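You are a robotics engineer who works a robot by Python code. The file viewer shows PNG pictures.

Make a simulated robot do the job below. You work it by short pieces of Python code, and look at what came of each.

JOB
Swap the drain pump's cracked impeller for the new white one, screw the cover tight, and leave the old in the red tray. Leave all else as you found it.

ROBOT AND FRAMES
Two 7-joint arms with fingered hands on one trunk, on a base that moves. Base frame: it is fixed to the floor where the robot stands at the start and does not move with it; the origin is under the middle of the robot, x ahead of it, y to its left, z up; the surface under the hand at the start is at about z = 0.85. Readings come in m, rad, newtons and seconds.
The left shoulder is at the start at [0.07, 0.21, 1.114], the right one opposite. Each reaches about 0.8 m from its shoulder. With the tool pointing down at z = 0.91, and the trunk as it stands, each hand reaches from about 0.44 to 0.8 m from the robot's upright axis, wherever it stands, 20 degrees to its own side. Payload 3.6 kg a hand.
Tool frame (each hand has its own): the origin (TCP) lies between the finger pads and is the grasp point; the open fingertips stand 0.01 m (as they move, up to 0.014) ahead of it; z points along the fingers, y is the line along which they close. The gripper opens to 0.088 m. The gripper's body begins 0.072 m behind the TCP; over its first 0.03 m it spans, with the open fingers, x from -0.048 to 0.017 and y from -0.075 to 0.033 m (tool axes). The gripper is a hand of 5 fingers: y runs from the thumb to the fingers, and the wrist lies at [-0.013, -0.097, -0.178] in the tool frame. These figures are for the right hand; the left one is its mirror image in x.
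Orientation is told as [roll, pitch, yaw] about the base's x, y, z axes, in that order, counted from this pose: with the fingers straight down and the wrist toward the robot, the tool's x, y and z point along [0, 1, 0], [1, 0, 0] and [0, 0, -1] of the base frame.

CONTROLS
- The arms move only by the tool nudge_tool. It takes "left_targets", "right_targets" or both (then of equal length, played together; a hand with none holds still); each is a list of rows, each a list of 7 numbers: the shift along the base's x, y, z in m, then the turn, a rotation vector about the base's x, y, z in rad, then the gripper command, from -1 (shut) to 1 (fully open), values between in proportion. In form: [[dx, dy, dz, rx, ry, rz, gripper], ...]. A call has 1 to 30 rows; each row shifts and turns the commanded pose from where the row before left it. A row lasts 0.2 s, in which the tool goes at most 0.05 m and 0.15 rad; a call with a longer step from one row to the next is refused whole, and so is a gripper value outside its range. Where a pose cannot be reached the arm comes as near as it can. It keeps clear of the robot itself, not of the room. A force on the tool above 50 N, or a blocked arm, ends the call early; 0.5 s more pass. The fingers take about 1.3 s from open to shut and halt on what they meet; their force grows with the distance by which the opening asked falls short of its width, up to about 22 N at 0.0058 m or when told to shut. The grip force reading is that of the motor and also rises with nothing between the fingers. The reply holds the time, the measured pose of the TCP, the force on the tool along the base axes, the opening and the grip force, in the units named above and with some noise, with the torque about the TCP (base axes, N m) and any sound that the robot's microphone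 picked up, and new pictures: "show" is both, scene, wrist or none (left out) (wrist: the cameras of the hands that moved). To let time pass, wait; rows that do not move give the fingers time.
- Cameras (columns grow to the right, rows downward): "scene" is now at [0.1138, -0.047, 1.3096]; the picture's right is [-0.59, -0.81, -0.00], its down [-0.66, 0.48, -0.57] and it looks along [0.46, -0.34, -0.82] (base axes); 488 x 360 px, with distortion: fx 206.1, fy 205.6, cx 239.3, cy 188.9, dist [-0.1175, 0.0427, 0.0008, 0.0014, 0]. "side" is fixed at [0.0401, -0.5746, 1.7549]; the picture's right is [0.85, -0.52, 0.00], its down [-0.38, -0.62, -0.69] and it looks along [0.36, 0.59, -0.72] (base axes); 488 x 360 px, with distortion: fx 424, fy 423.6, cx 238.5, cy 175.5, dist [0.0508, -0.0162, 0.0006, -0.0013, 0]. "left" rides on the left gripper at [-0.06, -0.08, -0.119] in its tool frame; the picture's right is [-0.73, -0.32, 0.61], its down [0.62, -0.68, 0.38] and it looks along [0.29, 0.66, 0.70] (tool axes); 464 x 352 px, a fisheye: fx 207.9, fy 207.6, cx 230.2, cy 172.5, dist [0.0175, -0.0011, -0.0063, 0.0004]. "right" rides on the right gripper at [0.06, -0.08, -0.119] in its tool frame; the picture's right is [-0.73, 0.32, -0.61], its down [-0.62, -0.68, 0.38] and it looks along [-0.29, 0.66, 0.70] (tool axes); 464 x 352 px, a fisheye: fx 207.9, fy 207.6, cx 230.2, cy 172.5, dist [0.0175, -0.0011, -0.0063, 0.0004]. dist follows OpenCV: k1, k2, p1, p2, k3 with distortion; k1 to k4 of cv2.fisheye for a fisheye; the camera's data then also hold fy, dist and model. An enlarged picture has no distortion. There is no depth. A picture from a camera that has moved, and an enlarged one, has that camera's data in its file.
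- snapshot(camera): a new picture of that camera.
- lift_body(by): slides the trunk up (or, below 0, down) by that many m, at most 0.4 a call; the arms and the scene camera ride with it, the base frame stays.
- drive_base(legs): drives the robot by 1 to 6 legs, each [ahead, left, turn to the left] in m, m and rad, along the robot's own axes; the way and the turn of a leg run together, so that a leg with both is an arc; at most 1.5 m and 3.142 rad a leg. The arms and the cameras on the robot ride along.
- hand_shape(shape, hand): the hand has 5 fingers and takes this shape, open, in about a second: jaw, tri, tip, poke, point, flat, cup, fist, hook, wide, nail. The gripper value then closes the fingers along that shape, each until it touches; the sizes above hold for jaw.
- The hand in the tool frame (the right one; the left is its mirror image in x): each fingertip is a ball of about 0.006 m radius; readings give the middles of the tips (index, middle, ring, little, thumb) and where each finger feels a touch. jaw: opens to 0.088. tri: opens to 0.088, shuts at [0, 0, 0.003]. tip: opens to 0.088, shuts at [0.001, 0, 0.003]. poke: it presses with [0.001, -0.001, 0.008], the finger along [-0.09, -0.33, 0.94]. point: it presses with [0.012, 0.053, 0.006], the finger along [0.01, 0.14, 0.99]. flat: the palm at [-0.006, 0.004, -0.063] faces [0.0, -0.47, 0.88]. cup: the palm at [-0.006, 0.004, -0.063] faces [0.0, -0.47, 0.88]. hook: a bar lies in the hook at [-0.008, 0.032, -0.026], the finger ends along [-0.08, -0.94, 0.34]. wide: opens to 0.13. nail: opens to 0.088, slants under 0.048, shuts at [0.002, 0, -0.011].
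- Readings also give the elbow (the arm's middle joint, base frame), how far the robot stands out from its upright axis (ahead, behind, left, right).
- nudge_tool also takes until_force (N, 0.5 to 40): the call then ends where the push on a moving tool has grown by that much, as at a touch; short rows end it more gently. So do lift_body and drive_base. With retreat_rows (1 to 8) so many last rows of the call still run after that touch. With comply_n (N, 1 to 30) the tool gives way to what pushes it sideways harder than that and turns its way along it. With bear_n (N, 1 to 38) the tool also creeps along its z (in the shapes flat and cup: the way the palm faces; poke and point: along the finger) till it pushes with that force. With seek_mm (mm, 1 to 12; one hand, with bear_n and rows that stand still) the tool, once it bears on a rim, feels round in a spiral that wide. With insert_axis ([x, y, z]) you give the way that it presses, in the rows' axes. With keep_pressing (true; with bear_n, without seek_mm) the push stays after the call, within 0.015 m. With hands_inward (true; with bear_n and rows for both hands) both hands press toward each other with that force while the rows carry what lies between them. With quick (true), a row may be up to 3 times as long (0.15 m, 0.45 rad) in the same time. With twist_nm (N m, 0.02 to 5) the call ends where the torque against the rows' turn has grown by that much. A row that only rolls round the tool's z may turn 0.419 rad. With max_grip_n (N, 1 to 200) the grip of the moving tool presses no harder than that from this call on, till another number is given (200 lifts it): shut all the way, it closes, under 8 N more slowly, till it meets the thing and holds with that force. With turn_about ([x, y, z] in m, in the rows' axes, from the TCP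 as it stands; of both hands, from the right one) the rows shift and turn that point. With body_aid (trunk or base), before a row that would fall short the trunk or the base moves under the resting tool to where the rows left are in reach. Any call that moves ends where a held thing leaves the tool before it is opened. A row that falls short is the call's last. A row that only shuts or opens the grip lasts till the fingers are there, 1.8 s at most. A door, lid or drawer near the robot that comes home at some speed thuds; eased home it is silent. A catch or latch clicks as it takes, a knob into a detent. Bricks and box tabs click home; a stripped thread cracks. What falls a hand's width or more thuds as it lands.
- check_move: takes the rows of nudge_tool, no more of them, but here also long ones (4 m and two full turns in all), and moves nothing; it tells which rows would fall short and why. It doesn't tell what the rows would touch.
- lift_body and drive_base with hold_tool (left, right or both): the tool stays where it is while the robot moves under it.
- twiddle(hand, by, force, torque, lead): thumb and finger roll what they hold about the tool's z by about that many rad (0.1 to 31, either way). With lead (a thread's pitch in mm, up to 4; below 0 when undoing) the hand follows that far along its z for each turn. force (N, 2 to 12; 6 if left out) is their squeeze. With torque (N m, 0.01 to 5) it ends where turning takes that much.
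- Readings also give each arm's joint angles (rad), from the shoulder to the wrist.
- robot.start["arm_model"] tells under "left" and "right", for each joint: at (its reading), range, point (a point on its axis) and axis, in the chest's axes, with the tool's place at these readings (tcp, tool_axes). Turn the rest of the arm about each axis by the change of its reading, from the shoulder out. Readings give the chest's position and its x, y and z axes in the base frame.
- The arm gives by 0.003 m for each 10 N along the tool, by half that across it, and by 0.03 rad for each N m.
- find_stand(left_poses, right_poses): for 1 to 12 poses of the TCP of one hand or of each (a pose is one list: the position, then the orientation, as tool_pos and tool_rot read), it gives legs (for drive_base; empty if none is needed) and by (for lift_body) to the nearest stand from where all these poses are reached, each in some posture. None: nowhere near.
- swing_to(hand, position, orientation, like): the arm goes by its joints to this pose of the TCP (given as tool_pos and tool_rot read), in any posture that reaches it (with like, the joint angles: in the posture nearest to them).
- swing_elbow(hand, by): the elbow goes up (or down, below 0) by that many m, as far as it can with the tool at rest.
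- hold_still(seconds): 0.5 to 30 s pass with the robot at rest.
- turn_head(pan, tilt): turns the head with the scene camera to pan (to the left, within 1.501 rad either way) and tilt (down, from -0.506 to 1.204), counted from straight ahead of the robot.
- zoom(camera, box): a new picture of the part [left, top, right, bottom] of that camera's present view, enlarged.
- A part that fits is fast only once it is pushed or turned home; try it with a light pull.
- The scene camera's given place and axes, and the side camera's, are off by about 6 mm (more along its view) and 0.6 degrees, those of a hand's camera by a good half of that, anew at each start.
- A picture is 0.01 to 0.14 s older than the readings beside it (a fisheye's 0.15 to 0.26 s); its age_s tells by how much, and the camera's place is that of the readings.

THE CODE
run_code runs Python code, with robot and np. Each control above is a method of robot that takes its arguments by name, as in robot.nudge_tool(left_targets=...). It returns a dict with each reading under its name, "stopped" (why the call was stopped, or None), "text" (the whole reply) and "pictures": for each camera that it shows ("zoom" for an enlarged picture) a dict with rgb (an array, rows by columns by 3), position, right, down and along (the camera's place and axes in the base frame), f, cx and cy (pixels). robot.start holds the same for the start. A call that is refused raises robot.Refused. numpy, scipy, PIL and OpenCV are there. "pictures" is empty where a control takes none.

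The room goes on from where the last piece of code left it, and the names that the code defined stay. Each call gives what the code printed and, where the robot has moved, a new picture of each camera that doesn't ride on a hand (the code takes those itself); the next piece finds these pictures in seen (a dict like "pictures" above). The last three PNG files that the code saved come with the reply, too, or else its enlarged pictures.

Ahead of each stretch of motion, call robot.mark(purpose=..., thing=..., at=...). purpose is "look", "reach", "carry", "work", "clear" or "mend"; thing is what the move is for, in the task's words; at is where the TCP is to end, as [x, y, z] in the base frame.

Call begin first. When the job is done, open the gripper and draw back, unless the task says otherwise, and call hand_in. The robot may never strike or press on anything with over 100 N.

Request:
begin()

```text
The code runs in /workdir/runs/start0.
time: 0.0
left_tool_pos: [0.5581, -0.105, 1.0712]
left_tool_rot: [0.003, 0.003, 0.001]
left_force: [-0.2, -0.3, 0.3]
left_torque: [-0.02, -0.02, -0.01]
left_width: 0.0878
left_gripper_force: 0.0
left_shape: jaw
left_fingertips: [[-0.0054, 0.0488, 0.0014], [0.009, 0.0504, 0.0034], [0.0227, 0.05, 0.0004], [0.0365, 0.0483, -0.0163], [-0.0005, -0.05, 0.0015]]
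left_joint angles: [1.984, 0.0, -1.676, 1.304, 1.37, -1.412, 1.333]
left_elbow: [0.3518, 0.1818, 1.2375]
right_tool_pos: [0.3867, -0.4195, 1.1437]
right_tool_rot: [0.002, 0.002, 0.003]
right_force: [0.3, -0.8, -0.2]
right_torque: [0.03, 0.04, -0.03]
right_width: 0.0877
right_gripper_force: 0.1
right_shape: jaw
right_fingertips: [[0.0055, 0.0492, 0.0024], [-0.0096, 0.0492, 0.0025], [-0.0235, 0.0502, 0.0004], [-0.0358, 0.0478, -0.0162], [-0.0003, -0.05, 0.0005]]
right_joint angles: [0.618, 2.103, -0.239, 2.005, 1.983, -1.134, 0.283]
right_elbow: [0.0058, -0.4767, 1.2538]
trunk travel left (down, up): [-0.65, 0.29]
robot x, y, heading: [0.0029, 0.0036, 0.002]
stands out: [0.623, 0.267, 0.267, 0.553]
chest position: [0.003, -0.0024, 1.1141]
chest axes: [[1.0, 0.0, -0.0021], [0.0, 1.0, 0.0018], [0.0021, -0.0018, 1.0]]
head pan, tilt: [-0.632, 0.956]
at 0 s; pictures: scene, side
```

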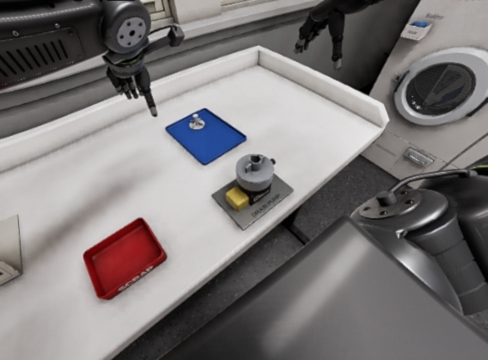

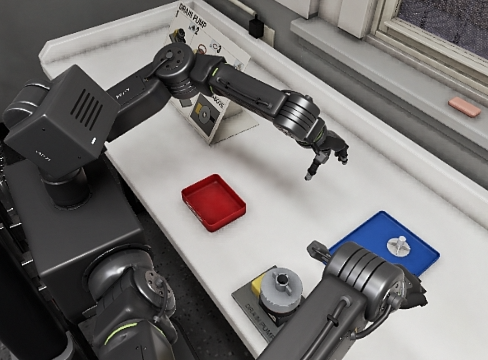

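```python
from PIL import Image
import cv2, json
print(robot.start.keys())
print(robot.start['arm_model'])
def save(p,name,scale=1):
    im=Image.fromarray(np.asarray(p['rgb']).astype(np.uint8))
    if scale!=1: im=im.resize((int(im.width*scale),int(im.height*scale)),Image.LANCZOS)
    im.save(name)
z1=robot.zoom(camera='side',box=[150,0,280,150]); save(z1['pictures']['zoom'],'a.png')
z2=robot.zoom(camera='scene',box=[205,140,305,235]); save(z2['pictures']['zoom'],'b.png')
z3=robot.zoom(camera='side',box=[225,255,325,345]); save(z3['pictures']['zoom'],'c.png')
print(z1['text'])
print({k:v for k,v in z1['pictures']['zoom'].items() if k!='rgb'})
```

```text
dict_keys(['stopped', 'text', 'time', 'left_tool_pos', 'left_tool_rot', 'left_force', 'left_torque', 'left_width', 'left_gripper_force', 'left_shape', 'left_fingertips', 'left_joint angles', 'left_elbow', 'right_tool_pos', 'right_tool_rot', 'right_force', 'right_torque', 'right_width', 'right_gripper_force', 'right_shape', 'right_fingertips', 'right_joint angles', 'right_elbow', 'trunk travel left (down, up)', 'robot x, y, heading', 'stands out', 'chest position', 'chest axes', 'head pan, tilt', 'pictures', 'arm_model'])
{'left': {'at': [1.98444, 0.00052, -1.67517, 1.30411, 1.37096, -1.41127, 1.33273], 'range': [[-1.15192, 2.96706], [-0.40143, 2.56563], [-2.56563, 2.56563], [0.03491, 2.51327], [-2.86234, 2.86234], [-1.41372, 1.41372], [-3.00197, 3.00197]], 'point': [[0.0676, 0.1444, 0.0], [0.0676, 0.2123, -0.0001], [0.1518, 0.2125, 0.0371], [0.3495, 0.1838, 0.1211], [0.4012, 0.1021, 0.1347], [0.4571, -0.0879, 0.138], [0.4903, -0.088, 0.0941]], 'axis': [[0.0, -1.0, 0.0018], [-0.4039, 0.0017, 0.9148], [-0.9148, -0.0013, -0.4039], [0.4016, 0.1024, -0.9101], [-0.2822, 0.9592, -0.0166], [-0.7742, -0.2379, -0.5866], [-0.6043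, 0.0016, 0.7968]], 'slides': [False, False, False, False, False, False, False], 'tcp': [0.5545, -0.1009, -0.0395], 'tool_axes': [[-0.0006, 1.0, -0.0025], [1.0, 0.0007, 0.0031], [0.0031, -0.0025, -1.0]]}, 'right': {'at': [0.61802, 2.10225, -0.23963, 2.00486, 1.98269, -1.13359, 0.28205], 'range': [[-1.15192, 2.96706], [-0.40143, 2.56563], [-2.56563, 2.56563], [0.03491, 2.51327], [-2.86234, 2.86234], [-1.41372, 1.41372], [-3.00197, 3.00197]], 'point': [[0.0676, -0.1403, 0.0005], [0.0676, -0.2082, 0.0007], [0.0405, -0.2875, 0.0388], [0.0037, -0.4759, 0.1393], [0.0955, -0.4765, 0.1725], [0.2835, -0.4263, 0.2096], [0.3167, -0.4263, 0.1658]], 'axis': [[0.0, -1.0, 0.0018], [-0.8138, -0.0011, -0.5812], [-0.2946, -0.8613, 0.414], [-0.2935, 0.4938, 0.8185], [0.949, 0.2537, 0.1872], [0.2231, -0.9599, 0.1701], [0.6037, -0.0009, -0.7972]], 'slides': [False, False, False, False, False, False, False], 'tcp': [0.3807, -0.4139, 0.032], 'tool_axes': [[-0.0012, 1.0, -0.0021], [1.0, 0.0012, 0.0023], [0.0023, -0.0021, -1.0]]}}
2.41 times; it has an f, cx and cy of its own
{'position': array([ 0.0401, -0.5746,  1.7549]), 'right': array([ 0.8519, -0.5237,  0.    ]), 'down': array([-0.3789, -0.6163, -0.6903]), 'along': array([ 0.3615,  0.5881, -0.7235]), 'f': 1023.7, 'cx': 300.3, 'cy': 420.9, 'age_s': 0.103}
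at 0 s; pictures: a.png, b.png, c.png
```

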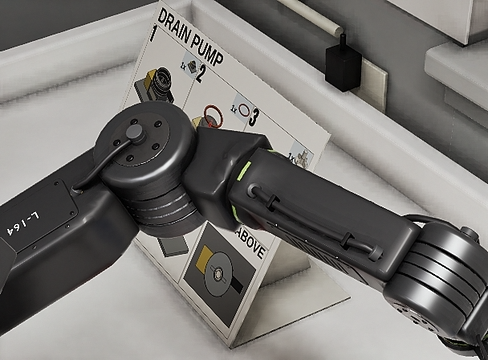

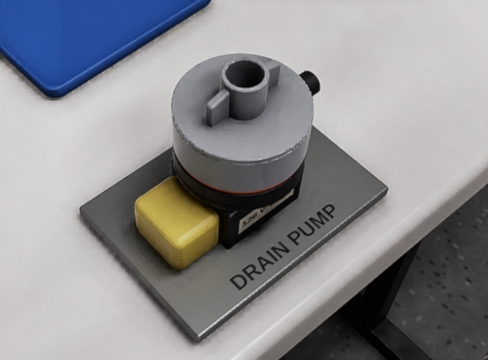

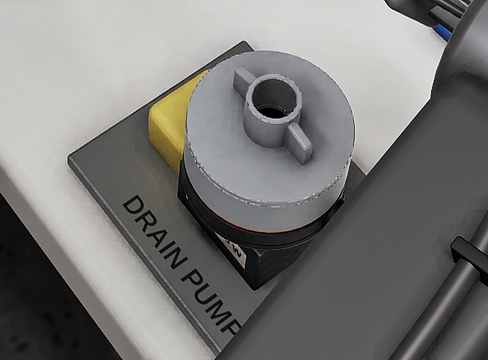

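```python
z1=robot.zoom(camera='side',box=[370,215,430,275]); save(z1['pictures']['zoom'],'a.png')
z2=robot.zoom(camera='scene',box=[160,95,250,170]); save(z2['pictures']['zoom'],'b.png')
sl=robot.snapshot(camera='left'); sr=robot.snapshot(camera='right')
print(sl['pictures'].keys())
im=np.hstack([sl['pictures']['left']['rgb'],sr['pictures']['right']['rgb']])
save({'rgb':im},'c.png',1.6)
print({k:v for k,v in sl['pictures']['left'].items() if k!='rgb'})
print({k:v for k,v in robot.start['pictures']['scene'].items() if k!='rgb'})
```

```text
dict_keys(['left'])
{'position': array([ 0.4784, -0.1652,  1.1912]), 'right': array([-0.3225, -0.7258, -0.6076]), 'down': array([-0.6821,  0.6232, -0.3824]), 'along': array([ 0.6563,  0.2911, -0.6961]), 'f': 207.9, 'cx': 230.2, 'cy': 172.5, 'fy': 207.6, 'dist': array([ 0.0175, -0.0011, -0.0063,  0.0004]), 'model': 'fisheye', 'age_s': 0.18}
{'position': array([ 0.1138, -0.047 ,  1.3096]), 'right': array([-5.901e-01, -8.073e-01, -2.000e-04]), 'down': array([-0.661 ,  0.4832, -0.5741]), 'along': array([ 0.4636, -0.3386, -0.8188]), 'f': 206.1, 'cx': 239.3, 'cy': 188.9, 'fy': 205.6, 'dist': array([-0.1175,  0.0427,  0.0008,  0.0014,  0.    ]), 'model': 'radial', 'age_s': 0.101}
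at 0 s; pictures: a.png, b.png, c.png
```

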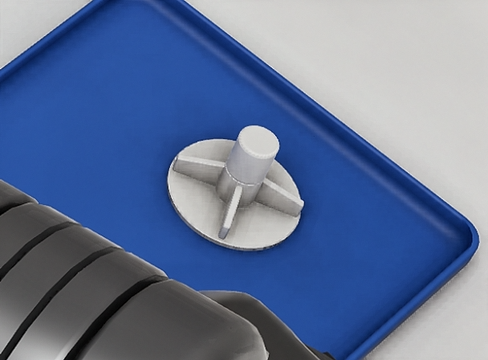

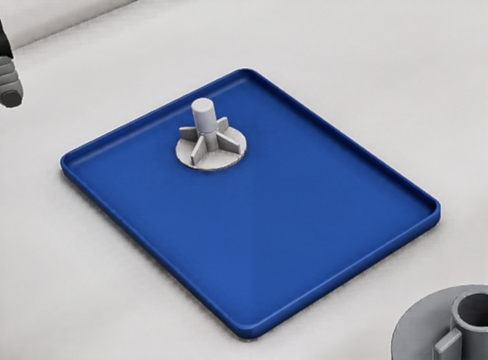

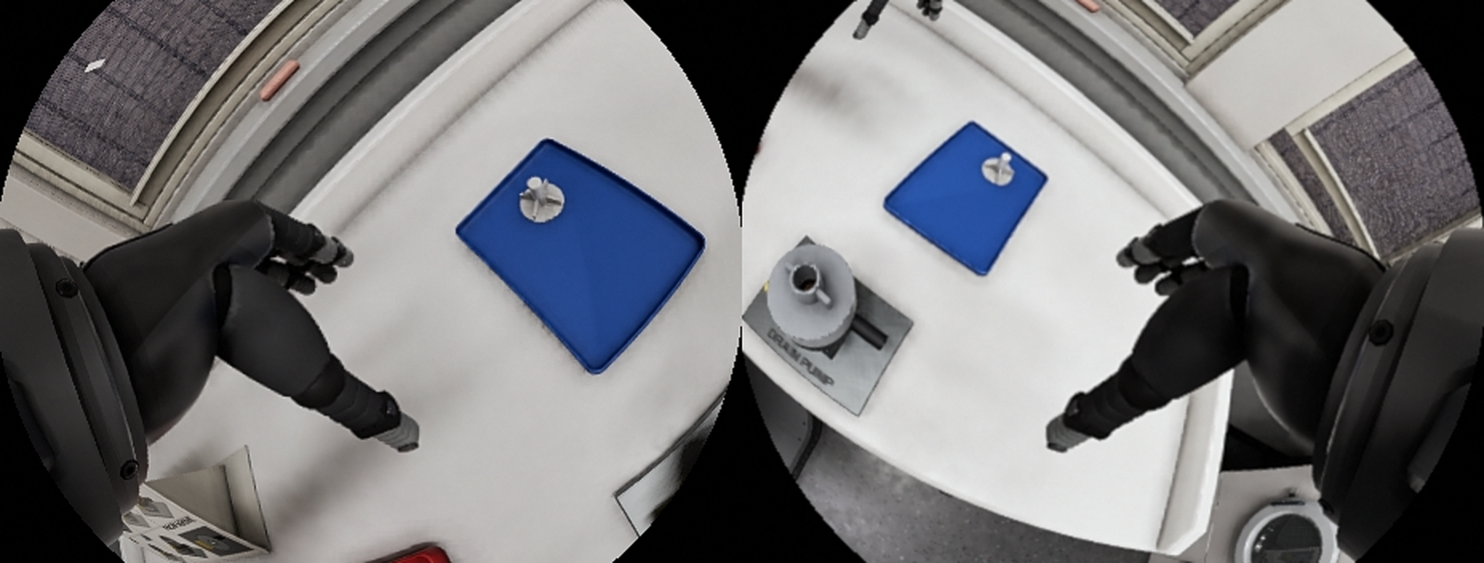

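```python
from scipy.spatial.transform import Rotation as Rot
def ray(p,u,v):
    f=p['f']; fy=p.get('fy',f)
    K=np.array([[f,0,p['cx']],[0,fy,p['cy']],[0,0,1.]])
    pt=np.array([[[u,v]]],float)
    m=p.get('model')
    if m=='fisheye': x,y=cv2.fisheye.undistortPoints(pt,K,np.array(p['dist'],float))[0,0]
    elif m is not None: x,y=cv2.undistortPointsIter(pt,K,np.array(p['dist'],float),None,None,(3,100,1e-9))[0,0]
    else: x,y=(u-p['cx'])/f,(v-p['cy'])/fy
    d=x*np.array(p['right'])+y*np.array(p['down'])+np.array(p['along'])
    return np.array(p['position'],float),d/np.linalg.norm(d)
def onz(p,u,v,z):
    o,d=ray(p,u,v); return o+d*(z-o[2])/d[2]
def tri(*rs):
    A=np.zeros((3,3));b=np.zeros(3)
    for o,d in rs:
        M=np.eye(3)-np.outer(d,d);A+=M;b+=M@o
    x=np.linalg.solve(A,b)
    return x,[float(np.linalg.norm(np.cross(x-o,d))) for o,d in rs]
def proj(p,X):
    X=np.atleast_2d(np.array(X,float))-np.array(p['position'])
    c=np.stack([X@np.array(p['right']),X@np.array(p['down']),X@np.array(p['along'])],1)
    f=p['f']; fy=p.get('fy',f)
    K=np.array([[f,0,p['cx']],[0,fy,p['cy']],[0,0,1.]])
    m=p.get('model')
    if m=='fisheye': return cv2.fisheye.projectPoints(c[None],np.zeros(3),np.zeros(3),K,np.array(p['dist'],float))[0].reshape(-1,2)
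    d=np.array(p['dist'],float) if m else np.zeros(5)
    return cv2.projectPoints(c,np.zeros(3),np.zeros(3),K,d)[0].reshape(-1,2)
def zoom(cam,box,name=None,scale=1):
    p=robot.zoom(camera=cam,box=[float(b) for b in box])['pictures']['zoom']
    if name: save(p,name,scale)
    return p
np.set_printoptions(precision=4,suppress=True)
S0=robot.start['pictures']['scene']; D0=robot.start['pictures']['side']
zs=z2['pictures']['zoom']; zd=z1['pictures']['zoom']
print('impeller top',tri(ray(zs,203,104),ray(zd,258,141)))
zps=zoom('scene',[205,140,305,235]); zpd=z3['pictures']['zoom']
print('spout top',tri(ray(zps,245,73),ray(zpd,274,96)))
print('plate corner (far,left)',tri(ray(zps,80,207),ray(zpd,246,41)), tri(ray(zps,197,336),ray(zpd,69,157)))
print('card',onz(D0,211,145,0.85),onz(D0,258,124,0.85),onz(S0,22,272,0.85))
print('red',onz(D0,213,203,0.86),onz(S0,125,259,0.86))
```

```text
impeller top (array([ 0.6848, -0.2736,  0.9014]), [0.008168038301133359, 0.008168038301133102])
spout top (array([ 0.3393, -0.2496,  0.9956]), [0.005144619444953763, 0.0051446194449538])
plate corner (far,left) (array([ 0.3952, -0.1586,  0.8725]), [0.005832332937152944, 0.005832332937153085]) (array([ 0.2691, -0.1669,  0.874 ]), [0.0038773770968470694, 0.0038773770968470985])
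card [0.488  0.3203 0.85  ] [0.6721 0.3293 0.85  ] [0.4798 0.2978 0.85  ]
red [0.3729 0.1005 0.86  ] [0.3646 0.0866 0.86  ]
at 0 s; pictures: 009_zoom.png
```

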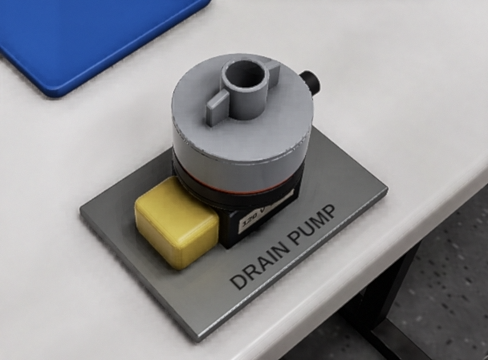

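```python
robot.mark(purpose='look',thing='drain pump instruction card',at=list(robot.start['left_tool_pos']))
r=robot.turn_head(pan=0.75,tilt=0.65)
print(r['text'])
save(r['pictures']['scene'],'a.png',2)
```

```text
time: 1.9
left_tool_pos: [0.5576, -0.105, 1.0714]
left_tool_rot: [0.003, 0.003, 0.001]
left_force: [0.6, 0.0, 0.3]
left_torque: [-0.01, 0.02, 0.02]
left_width: 0.0878
left_gripper_force: 0.1
left_shape: jaw
left_fingertips: [[-0.0054, 0.0488, 0.0014], [0.009, 0.0504, 0.0034], [0.0227, 0.05, 0.0004], [0.0365, 0.0483, -0.0163], [-0.0005, -0.05, 0.0015]]
left_joint angles: [1.984, 0.0, -1.674, 1.304, 1.372, -1.414, 1.332]
left_elbow: [0.351, 0.1812, 1.2347]
right_tool_pos: [0.3864, -0.4195, 1.1437]
right_tool_rot: [0.003, 0.004, 0.003]
right_force: [-0.3, 0.1, 0.0]
right_torque: [0.03, 0.04, 0.04]
right_width: 0.0877
right_gripper_force: 0.1
right_shape: jaw
right_fingertips: [[0.0055, 0.0492, 0.0024], [-0.0096, 0.0492, 0.0025], [-0.0235, 0.0502, 0.0004], [-0.0358, 0.0478, -0.0162], [-0.0003, -0.05, 0.0005]]
right_joint angles: [0.62, 2.101, -0.241, 2.004, 1.984, -1.134, 0.281]
right_elbow: [0.0058, -0.4767, 1.2538]
trunk travel left (down, up): [-0.65, 0.29]
robot x, y, heading: [0.0029, 0.0036, 0.002]
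stands out: [0.623, 0.267, 0.267, 0.553]
chest position: [0.003, -0.0024, 1.1141]
chest axes: [[1.0, 0.0, -0.0021], [0.0, 1.0, 0.0018], [0.0021, -0.0018, 1.0]]
head pan, tilt: [0.75, 0.651]
at 2 s; pictures: scene, side, a.png
```

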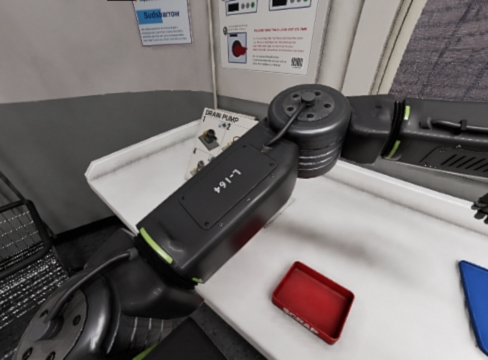

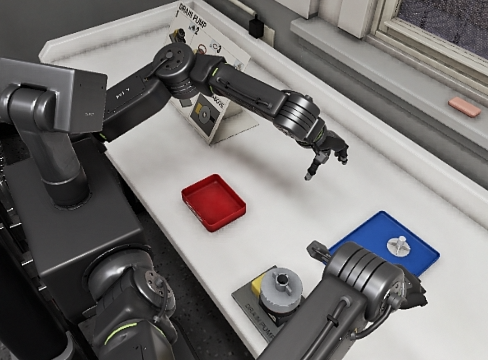

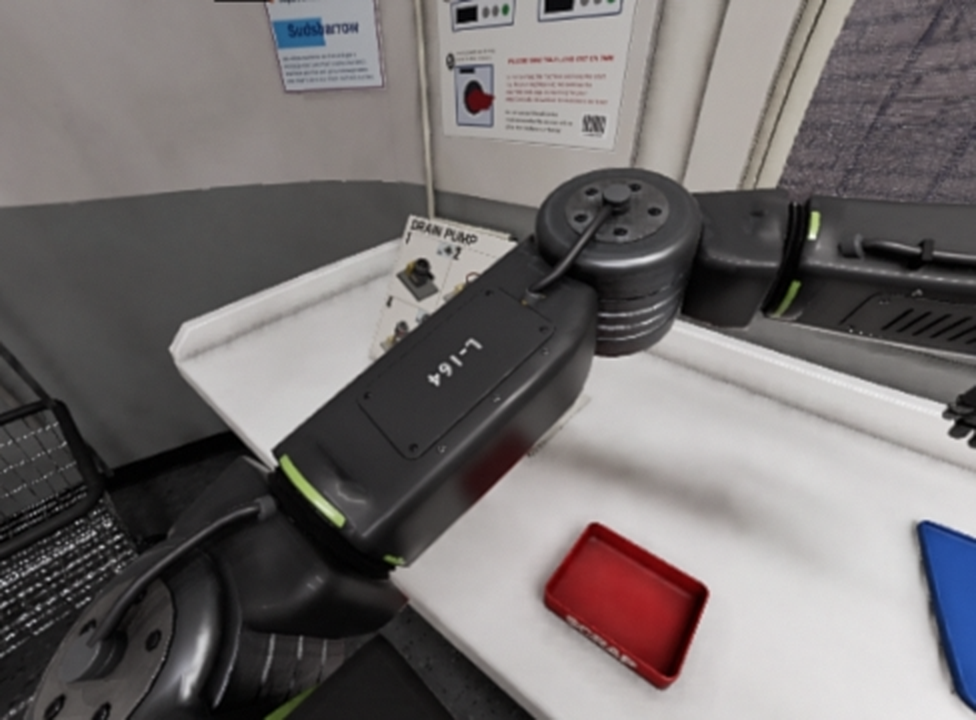

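```python
S1=seen['scene']; D1=seen['side']
print('card TL',tri(ray(S1,205,108),ray(D1,181,1)))
print('card BR',tri(ray(S1,264,228),ray(D1,211,145)))
print('foot',tri(ray(S1,295,198),ray(D1,258,124)))
for a,b in [((297,262),(218,175)),((354,295),(245,207)),((334,342),(211,227)),((273,297),(182,193))]:
    print('red',tri(ray(S1,*a),ray(D1,*b)))
AM=robot.start['arm_model']
R0=np.array([[0,1,0],[1,0,0],[0,0,-1.]]).T
def Rtool(rpy): return Rot.from_euler('xyz',rpy).as_matrix()@R0
def rpy_of(R): return Rot.from_matrix(R@R0.T).as_euler('xyz')
def fk(h,q,chest=np.array([0.003,-0.0024,1.1141]),CA=np.eye(3)):
    m=AM[h]; R=np.eye(3); t=np.zeros(3); pts=[]
    for i in range(7):
        a=np.array(m['axis'][i]); a/=np.linalg.norm(a); p=np.array(m['point'][i])
        pts.append(R@p+t)
        Ri=Rot.from_rotvec(a*(q[i]-m['at'][i])).as_matrix()
        t=R@(p-Ri@p)+t; R=R@Ri
    return CA@(R@np.array(m['tcp'])+t)+chest, CA@R@np.array(m['tool_axes']).T, (CA@np.array(pts).T).T+chest
print(fk('left',r['left_joint angles']))
print(fk('right',r['right_joint angles']))
c=robot.check_move(left_targets=[[-0.12,0.1,0.03,0,0,-0.8,1]])
print(c)
```

```text
card TL (array([0.6111, 0.7058, 1.1238]), [0.009673067007134682, 0.009673067007134618])
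card BR (array([0.4709, 0.2887, 0.879 ]), [0.0028438680299868666, 0.0028438680299869698])
foot (array([0.6438, 0.2893, 0.8874]), [0.0022219832332290327, 0.002221983233229012])
red (array([0.418 , 0.1498, 0.9017]), [0.0007728156884749243, 0.0007728156884747836])
red (array([0.4228, 0.0134, 0.9044]), [0.0023471591744622976, 0.0023471591744623267])
red (array([0.3181, 0.0087, 0.8947]), [0.0006118743240550321, 0.0006118743240549488])
red (array([0.3052, 0.1409, 0.9056]), [0.0023908996684560216, 0.0023908996684561382])
(array([ 0.5569, -0.1033,  1.0745]), array([[-0.0008,  1.    ,  0.001 ],
       [ 1.    ,  0.0008, -0.0011],
       [-0.0011,  0.001 , -1.    ]]), array([[ 0.0706,  0.142 ,  1.1141],
       [ 0.0706,  0.2099,  1.114 ],
       [ 0.1548,  0.2101,  1.1512],
       [ 0.3525,  0.1812,  1.2351],
       [ 0.4042,  0.0995,  1.2488],
       [ 0.4599, -0.0905,  1.2522],
       [ 0.493 , -0.0906,  1.2082]]))
(array([ 0.3837, -0.4163,  1.1462]), array([[-0.0017,  1.    ,  0.0028],
       [ 1.    ,  0.0017,  0.0001],
       [ 0.0001,  0.0028, -1.    ]]), array([[ 0.0706, -0.1427,  1.1146],
       [ 0.0706, -0.2106,  1.1148],
       [ 0.0435, -0.29  ,  1.1528],
       [ 0.0066, -0.4785,  1.253 ],
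       [ 0.0984, -0.4792,  1.2863],
       [ 0.2864, -0.4292,  1.3237],
       [ 0.3196, -0.4291,  1.2799]]))
{'stopped': None, 'text': 'every row is in reach\nleft fingertips at the last pose, as now bent (base frame): [[0.468, -0.042, 1.1], [0.479, -0.033, 1.099], [0.489, -0.023, 1.102], [0.497, -0.013, 1.118], [0.403, 0.032, 1.101]]', 'every row is in reach': '', 'left fingertips at the last pose, as now bent (base frame)': [[0.468, -0.042, 1.1], [0.479, -0.033, 1.099], [0.489, -0.023, 1.102], [0.497, -0.013, 1.118], [0.403, 0.032, 1.101]], 'pictures': {}}
at 2 s; pictures: scene, side
```

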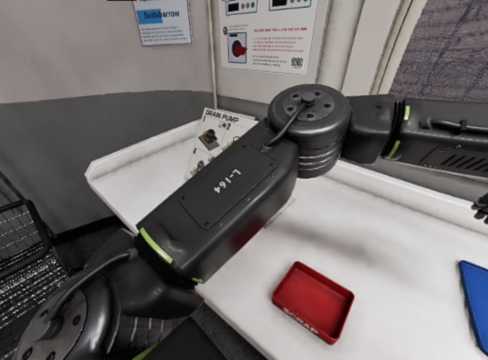

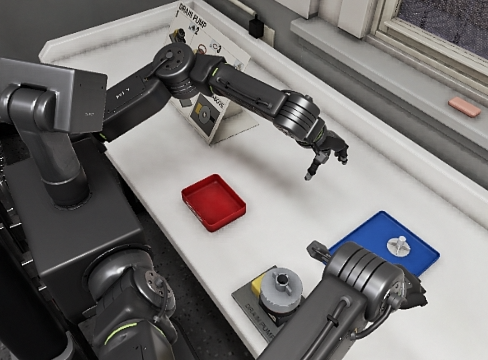

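```python
from scipy.optimize import least_squares
def fkJ(h,q,chest):
    m=AM[h]; R=np.eye(3); t=np.zeros(3); pts=[];axs=[]
    for i in range(7):
        a=np.array(m['axis'][i]); a=a/np.linalg.norm(a); p=np.array(m['point'][i])
        pts.append(R@p+t); axs.append(R@a)
        th=q[i]-m['at'][i]; K=np.array([[0,-a[2],a[1]],[a[2],0,-a[0]],[-a[1],a[0],0]])
        Ri=np.eye(3)+np.sin(th)*K+(1-np.cos(th))*K@K
        t=R@(p-Ri@p)+t; R=R@Ri
    P=R@np.array(m['tcp'])+t; pts=np.array(pts); axs=np.array(axs)
    J=np.vstack([np.cross(axs,P-pts).T,axs.T])
    return P+chest,R@np.array(m['tool_axes']).T,pts+chest,J
def ik(h,P,R,q0,chest,it=60):
    lo,hi=np.array(AM[h]['range']).T; lo=lo+0.02; hi=hi-0.02; q=np.clip(np.array(q0,float),lo,hi)
    for k in range(it):
        p,Rr,pts,J=fkJ(h,q,chest)
        e=np.r_[P-p,Rot.from_matrix(R@Rr.T).as_rotvec()]
        if np.linalg.norm(e[:3])<3e-4 and np.linalg.norm(e[3:])<2e-3: return q,True,pts
        W=np.ones(7)
        for _ in range(3):
            Jw=J*W; dq=W*(Jw.T@np.linalg.solve(Jw@Jw.T+1e-4*np.eye(6),e))
            bad=((q+dq<lo)&(q<=lo+1e-6))|((q+dq>hi)&(q>=hi-1e-6))
            if not bad.any(): break
            W[bad]=0
        s=min(1,0.3/max(1e-9,np.abs(dq).max())); q=np.clip(q+s*dq,lo,hi)
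    return q,False,pts
qR=np.array(r['right_joint angles']); qL=np.array(r['left_joint angles'])
def yawrange(h,P,chest,q0,y0):
    q,ok,_=ik(h,P,Rtool([0,0,y0]),q0,chest,200)
    if not ok: return None
    out=[]
    for s in (-1,1):
        qq=q.copy(); y=y0
        while abs(y)<7:
            q2,ok,_=ik(h,P,Rtool([0,0,y+s*0.1]),qq,chest,25)
            if not ok: break
            qq=q2;y+=s*0.1
        out.append(round(y,1))
    return out
for dx in (0,-0.1):
  for dz in (0,0.1,0.15,0.2,0.28):
    ch=np.array([0.003+dx,-0.0024,1.114+dz])
    print(dx,dz,'R pump',yawrange('right',np.array([0.34,-0.25,0.96]),ch,qR,0.3),'L pump',yawrange('left',np.array([0.34,-0.25,0.96]),ch,qL,-0.9),
      'L new',yawrange('left',np.array([0.68,-0.27,0.90]),ch,qL,-0.9),'R new',yawrange('right',np.array([0.68,-0.27,0.90]),ch,qR,0.3))
```

```text
0 0 R pump None L pump [-2.6, -0.4] L new None R new None
0 0.1 R pump None L pump [-2.5, -0.4] L new None R new None
0 0.15 R pump None L pump [-2.5, -0.4] L new None R new None
0 0.2 R pump [-0.3, 4.6] L pump [-2.4, -0.4] L new None R new None
0 0.28 R pump [-1.2, 4.7] L pump [-2.2, -0.3] L new None R new None
-0.1 0 R pump [-1.1, 2.4] L pump [-2.1, -0.2] L new None R new None
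-0.1 0.1 R pump [-1.6, 2.7] L pump [-2.1, -0.2] L new None R new None
-0.1 0.15 R pump [-1.7, 3.1] L pump [-2.0, -0.2] L new None R new None
-0.1 0.2 R pump [-1.6, 3.7] L pump [-1.9, -0.2] L new None R new None
-0.1 0.28 R pump [-1.6, 3.7] L pump [-1.6, -0.4] L new None R new None
at 2 s; pictures: none, as the robot has not moved
```

```python
rng=np.random.default_rng(0)
def ikm(h,P,R,chest,n=15,q0=None):
    lo,hi=np.array(AM[h]['range']).T; sols=[]
    for k in range(n):
        q,ok,pts=ik(h,np.array(P),R,rng.uniform(lo,hi) if (k or q0 is None) else q0,chest,80)
        if ok: sols.append((q,pts))
    return sols
ch=np.array([0.003,-0.0024,1.114])
for h,y in (('right',0.0),('left',-0.6)):
    s=ikm(h,[0.68,-0.27,0.90],Rtool([0,0,y]),ch)
    print(h,len(s)); 
    for q,p in s[:6]: print(q,p[3])
print(ik('right',np.array([0.68,-0.27,0.90]),Rtool([0,0,0.3]),qR,ch,200))
for by in [None]:
    print(robot.find_stand(right_poses=[[0.68,-0.27,0.90,0,0,0],[0.34,-0.25,0.96,0,0,-1],[0.34,-0.25,0.96,0,0,2.5]])['text'])
    print(robot.find_stand(left_poses=[[0.68,-0.27,0.90,0,0,-0.8],[0.34,-0.25,0.96,0,0,-1],[0.37,0.08,0.9,0,0,-1]],right_poses=[[0.34,-0.25,0.96,0,0,-1],[0.34,-0.25,0.96,0,0,2.5]])['text'])
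```

```text
right 8
[ 1.9666 -0.2517  2.4737  1.2512 -1.6157 -0.5873 -1.0934] [ 0.3574 -0.1514  1.2103]
[ 1.8685 -0.3464  2.2526  1.2506 -1.4366 -0.7273 -1.0829] [ 0.359  -0.1276  1.1844]
[ 1.0735  0.6067 -0.7781  1.2508 -2.3739  1.2669 -2.7452] [ 0.3124 -0.3689  1.0079]
[ 1.1868  0.6793 -1.0135  1.2508 -2.2406  1.1765 -2.658 ] [ 0.3122 -0.3843  1.0346]
[ 1.2679  0.7122 -1.1667  1.2515 -2.1618  1.1171 -2.6099] [ 0.3124 -0.391   1.052 ]
[ 1.9811  0.5464 -2.5104  1.2508  1.7427 -0.5042  0.7082] [ 0.3282 -0.3552  1.202 ]
left 0
(array([-1.1319,  2.5456,  0.5934,  1.2478,  2.2185, -0.4316, -0.0007]), False, array([[ 0.0706, -0.1427,  1.1145],
       [ 0.0707, -0.2106,  1.1146],
       [ 0.1396, -0.2622,  1.1472],
       [ 0.3188, -0.3691,  1.2054],
       [ 0.4121, -0.3647,  1.1768],
       [ 0.5789, -0.3133,  1.0833],
       [ 0.6106, -0.3035,  1.0395]]))
legs: [[0.075, -0.15, 0.0]]
by: 0.1
legs: [[0.075, -0.225, 0.0]]
by: -0.1
at 2 s; pictures: scene, side
```

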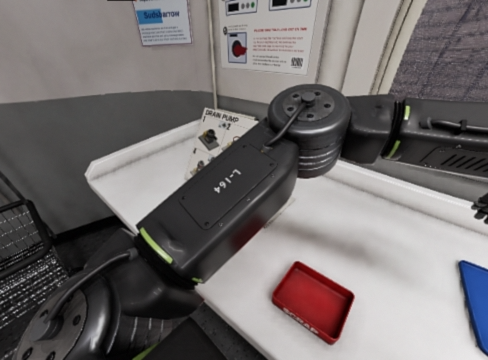

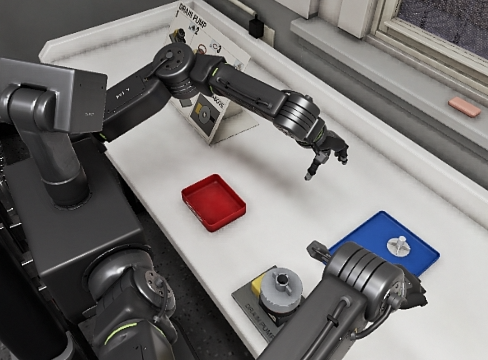

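```python
robot.mark(purpose='reach',thing='drain pump cover',at=[0.3864,-0.4195,1.344])
r=robot.lift_body(by=0.2)
print(r['text'])
zc=zoom('side',[150,0,280,150],'a.png',2)
```

```text
time: 4.8
left_tool_pos: [0.5574, -0.1049, 1.271]
left_tool_rot: [0.004, 0.003, 0.001]
left_force: [0.5, 0.3, -0.1]
left_torque: [-0.04, 0.0, -0.05]
left_width: 0.0878
left_gripper_force: 0.1
left_shape: jaw
left_fingertips: [[-0.0054, 0.0488, 0.0014], [0.009, 0.0504, 0.0034], [0.0227, 0.05, 0.0004], [0.0365, 0.0483, -0.0163], [-0.0005, -0.05, 0.0015]]
left_joint angles: [1.984, 0.0, -1.676, 1.306, 1.372, -1.414, 1.333]
left_elbow: [0.3549, 0.1809, 1.4339]
right_tool_pos: [0.3846, -0.4187, 1.3418]
right_tool_rot: [0.002, 0.004, 0.001]
right_force: [-0.6, -0.1, 0.6]
right_torque: [0.0, 0.0, 0.01]
right_width: 0.0877
right_gripper_force: 0.0
right_shape: jaw
right_fingertips: [[0.0055, 0.0492, 0.0024], [-0.0096, 0.0492, 0.0025], [-0.0235, 0.0502, 0.0004], [-0.0358, 0.0478, -0.0162], [-0.0003, -0.05, 0.0005]]
right_joint angles: [0.62, 2.103, -0.243, 2.007, 1.983, -1.133, 0.283]
right_elbow: [0.006, -0.4789, 1.4524]
trunk travel left (down, up): [-0.85, 0.09]
robot x, y, heading: [0.0029, 0.0036, 0.002]
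stands out: [0.622, 0.267, 0.267, 0.553]
chest position: [0.0022, -0.0027, 1.3139]
chest axes: [[1.0, 0.0, -0.0019], [0.0, 1.0, 0.0017], [0.0019, -0.0017, 1.0]]
head pan, tilt: [0.75, 0.651]
at 5 s; pictures: scene, side, a.png
```

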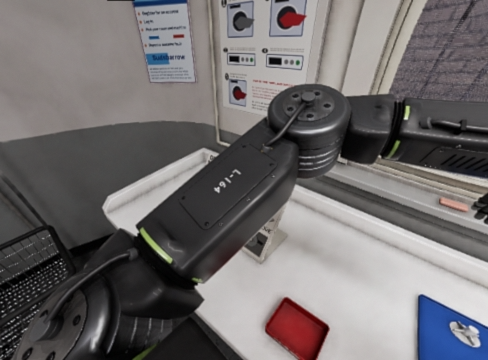

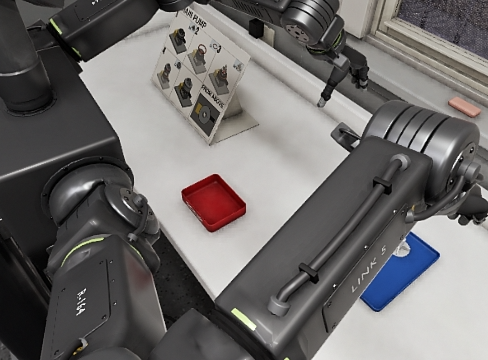

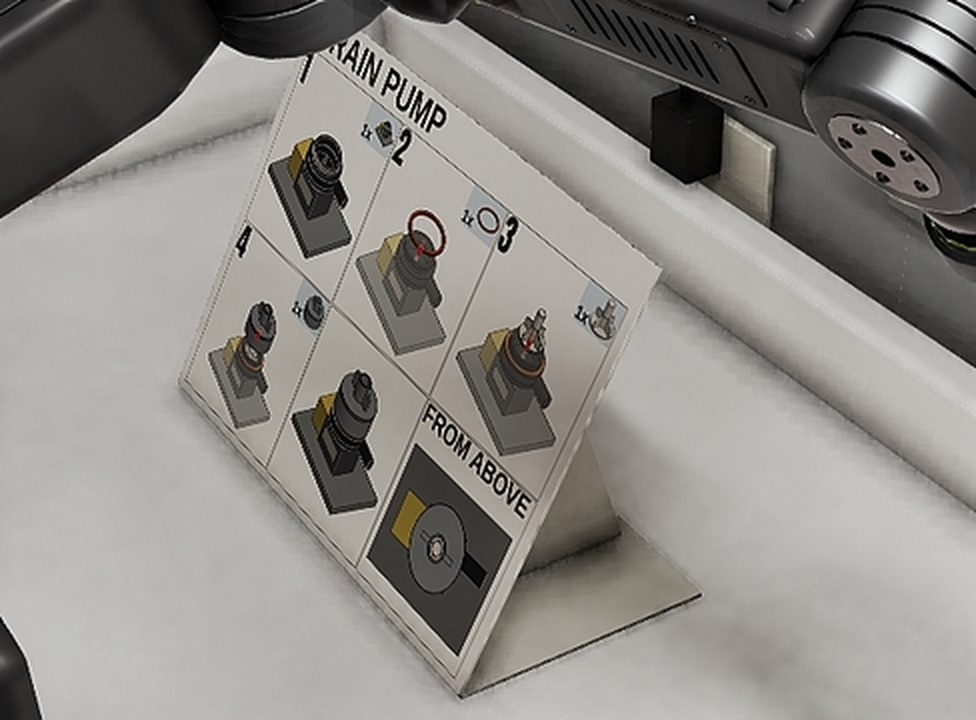

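```python
def unwarp(p,quad_side,W,H,name):
    # quad_side: 3D points of card corners
    uv=proj(p,quad_side).astype(np.float32)
    M=cv2.getPerspectiveTransform(uv,np.float32([[0,0],[W,0],[W,H],[0,H]]))
    return cv2.warpPerspective(np.asarray(p['rgb']),M,(W,H),flags=cv2.INTER_CUBIC)
# card corners as rays of the enlarged picture
cs=[(322/2,5/2),(662/2,268/2),(462/2,695/2),(180/2,385/2)]
Q=np.array([ray(zc,*c)[0]+ray(zc,*c)[1] for c in cs])
W,H=1400,1000
acc=np.zeros((H,W,3));wt=np.zeros((H,W,1))
for box in ([150,10,225,70],[175,30,255,90],[145,50,225,110],[170,85,250,145]):
    p=zoom('side',box)
    im=unwarp(p,Q,W,H,None).astype(float)
    m=unwarp({**p,'rgb':np.ones((360,488,3),np.float32)},Q,W,H,None)[...,:1]>0.99
    acc+=im*m; wt+=m
save({'rgb':acc/np.maximum(wt,1)},'a.png')
```

```text
at 5 s; pictures: a.png
```

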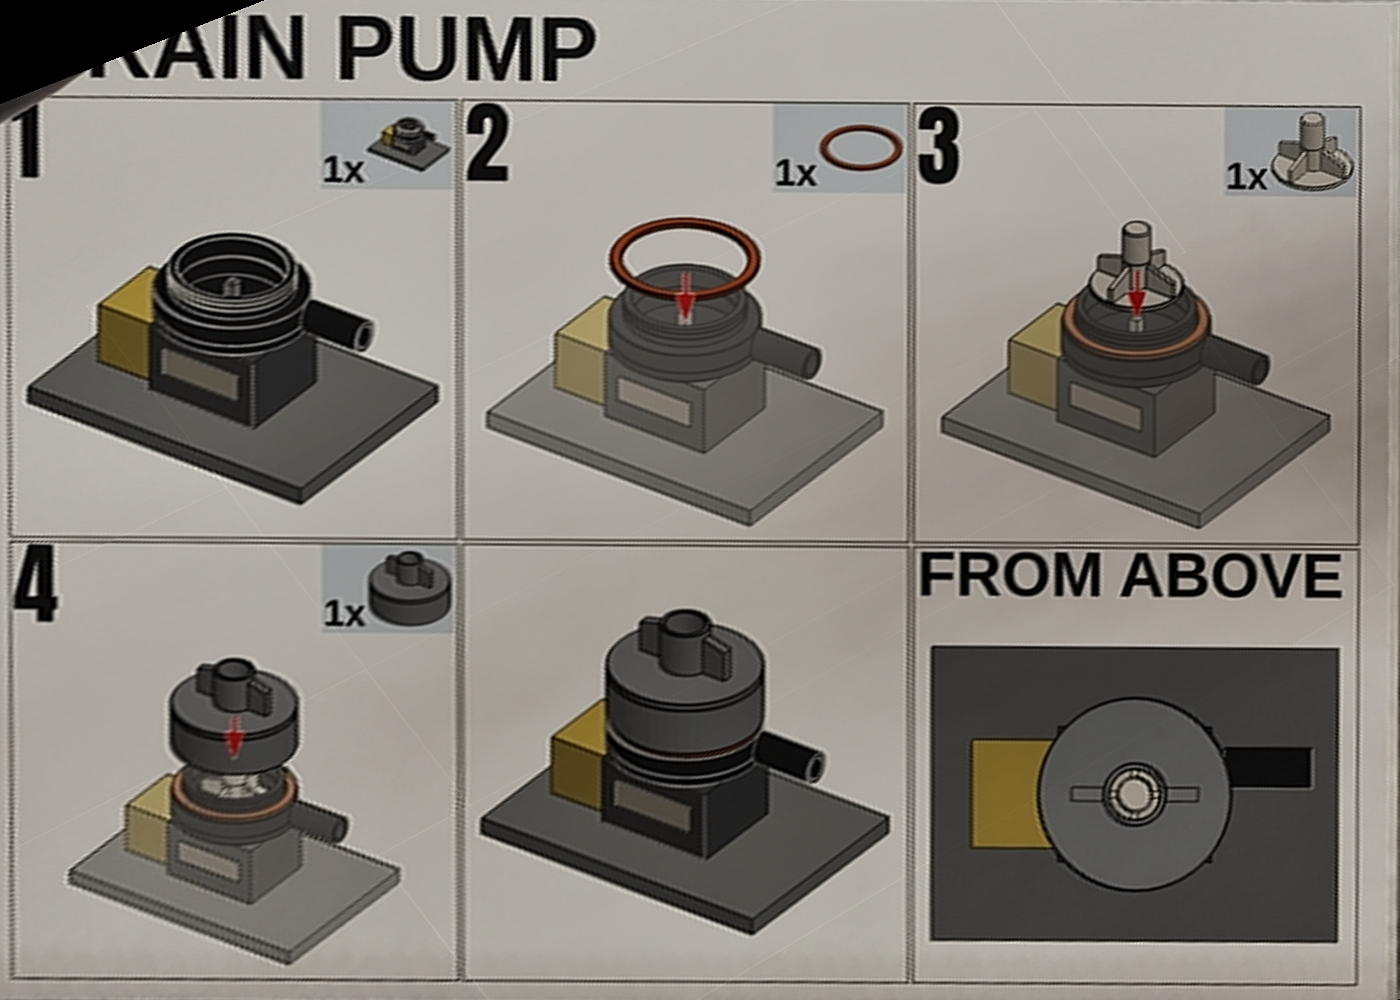

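```python
robot.mark(purpose='look',thing='drain pump cover',at=list(r['right_tool_pos']))
r=robot.turn_head(pan=-0.55,tilt=1.0)
S2=r['pictures']['scene']
uv=proj(S2,[0.34,-0.25,0.95])[0]; print(uv)
zp2=zoom('scene',[uv[0]-42,uv[1]-31,uv[0]+42,uv[1]+31],'a.png',2)
save(zps,'b.png',2); save(zpd,'c.png',2)
for p in (zp2,zps,zpd): print({k:v for k,v in p.items() if k!='rgb'})
```

```text
[259.1896 203.9565]
{'position': array([ 0.1153, -0.0409,  1.5058]), 'right': array([-0.5231, -0.8523, -0.0004]), 'down': array([-0.7177,  0.4407, -0.5391]), 'along': array([ 0.4597, -0.2816, -0.8423]), 'f': 1174.7, 'cx': 128.3, 'cy': 92.0, 'age_s': 0.104}
{'position': array([ 0.1138, -0.047 ,  1.3096]), 'right': array([-0.5901, -0.8073, -0.0002]), 'down': array([-0.661 ,  0.4832, -0.5741]), 'along': array([ 0.4636, -0.3386, -0.8188]), 'f': 765.6, 'cx': 184.3, 'cy': 185.1, 'age_s': 0.101}
{'position': array([ 0.0401, -0.5746,  1.7549]), 'right': array([ 0.8519, -0.5237,  0.    ]), 'down': array([-0.3789, -0.6163, -0.6903]), 'along': array([ 0.3615,  0.5881, -0.7235]), 'f': 1714.9, 'cx': 96.6, 'cy': -320.8, 'age_s': 0.103}
at 7 s; pictures: scene, side, a.png, b.png, c.png
```

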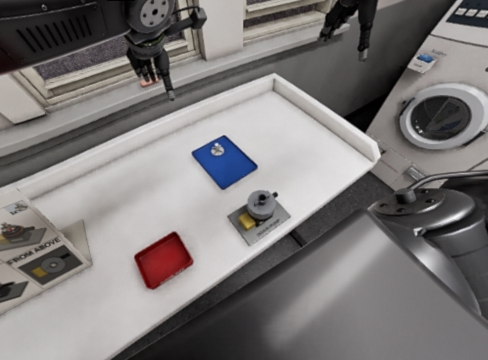

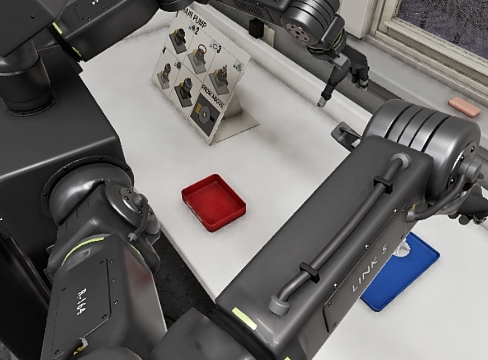

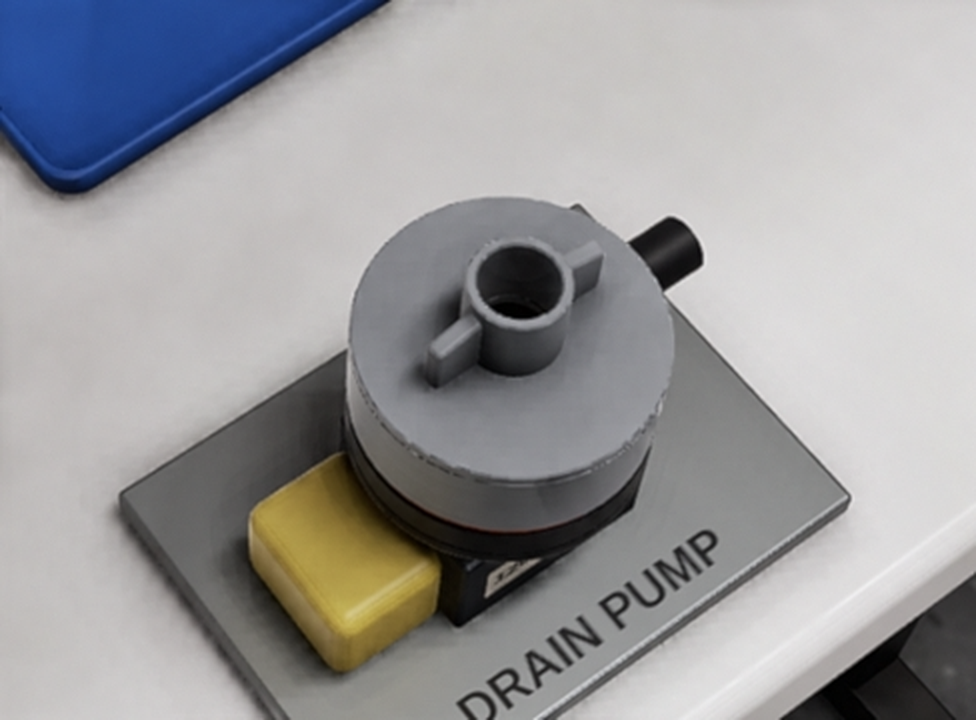

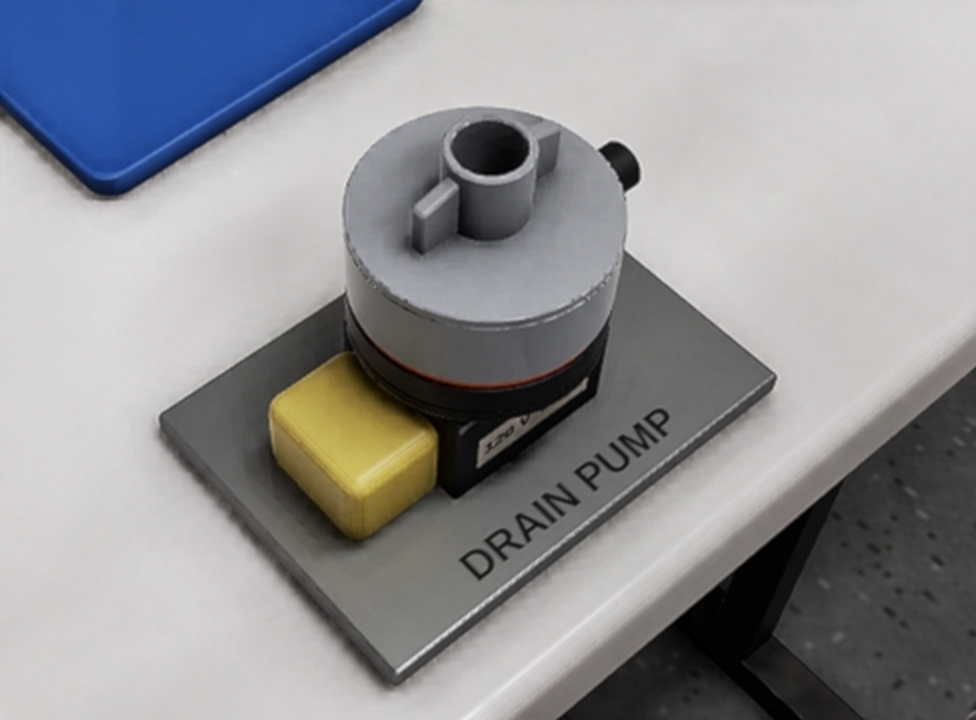

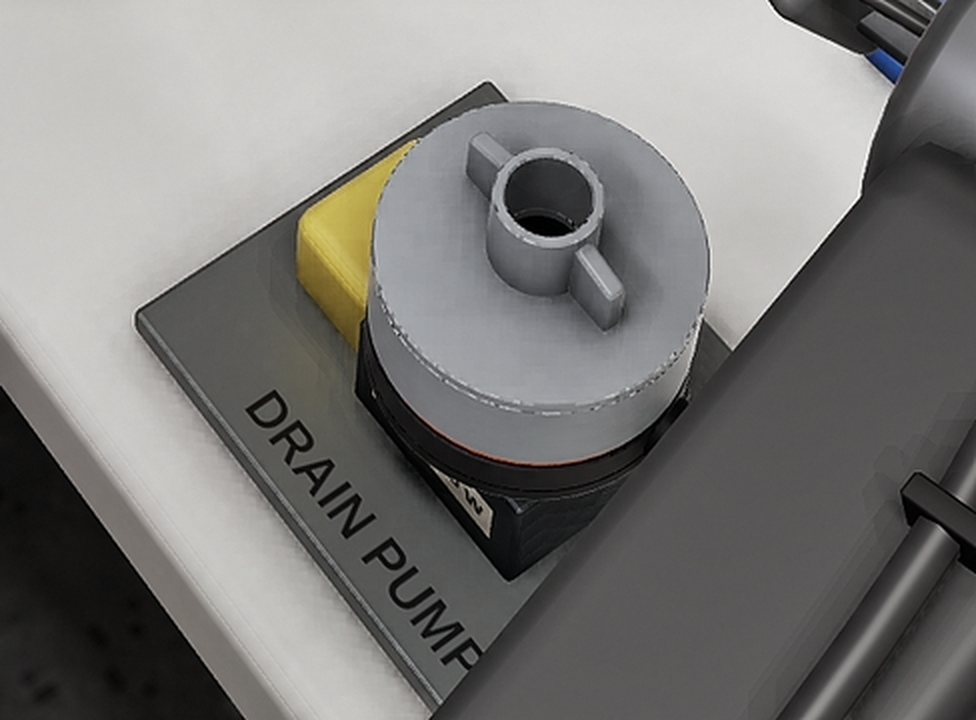

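```python
PR0=sr['pictures']['right']; PL0=sl['pictures']['left']
def crop(p,box,name,k=8):
    im=Image.fromarray(np.asarray(p['rgb'])).crop(box); im.resize((im.width*k,im.height*k),Image.BICUBIC).save(name)
crop(PR0,(0,135,120,270),'a.png',7)
def h2(u,v): return ((u+0.5)/2-0.5,(v+0.5)/2-0.5)
F={'spout':[(zp2,520,284),(zps,490,148),(zpd,547,198)],
   'cFL':[(zp2,120,496),(zps,160,416),(zpd,488,82)],
   'cNL':[(zps,396,673),(zpd,137,314)],
   'cNR':[(zp2,851,497),(zps,776,376)],
   'wingL':[(zp2,432,347),(zps,419,211),(zpd,478,135)],
   'wingR':[(zp2,598,245),(zps,555,124),(zpd,617,292)]}
for k,v in F.items():
    print(k,tri(*[ray(p,*h2(a,b)) for p,a,b in v]), tri(*[ray(p,*h2(a,b)) for p,a,b in v[:2]])[0])
```

```text
spout (array([ 0.337 , -0.2507,  0.9956]), [0.0033380289891711836, 0.0034017976315109215, 0.006147439034624719]) [ 0.3381 -0.2549  0.9874]
cFL (array([ 0.3914, -0.1592,  0.8752]), [0.0035457056110044095, 0.004158519441781581, 0.007356922537503911]) [ 0.3926 -0.1617  0.8651]
cNL (array([ 0.2685, -0.167 ,  0.8748]), [0.00396858779756255, 0.0039685877975625524]) [ 0.2685 -0.167   0.8748]
cNR (array([ 0.2807, -0.3514,  0.8573]), [0.0010022418735570206, 0.0010022418735569807]) [ 0.2807 -0.3514  0.8573]
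wingL (array([ 0.3355, -0.2242,  0.9889]), [0.0026097220214898217, 0.003982331013913943, 0.0059409269019577065]) [ 0.3391 -0.2299  0.9761]
wingR (array([ 0.3393, -0.2774,  0.9877]), [0.0034592281427567925, 0.003882404097487508, 0.006510081007356141]) [ 0.3418 -0.2837  0.9764]
at 7 s; pictures: a.png
```

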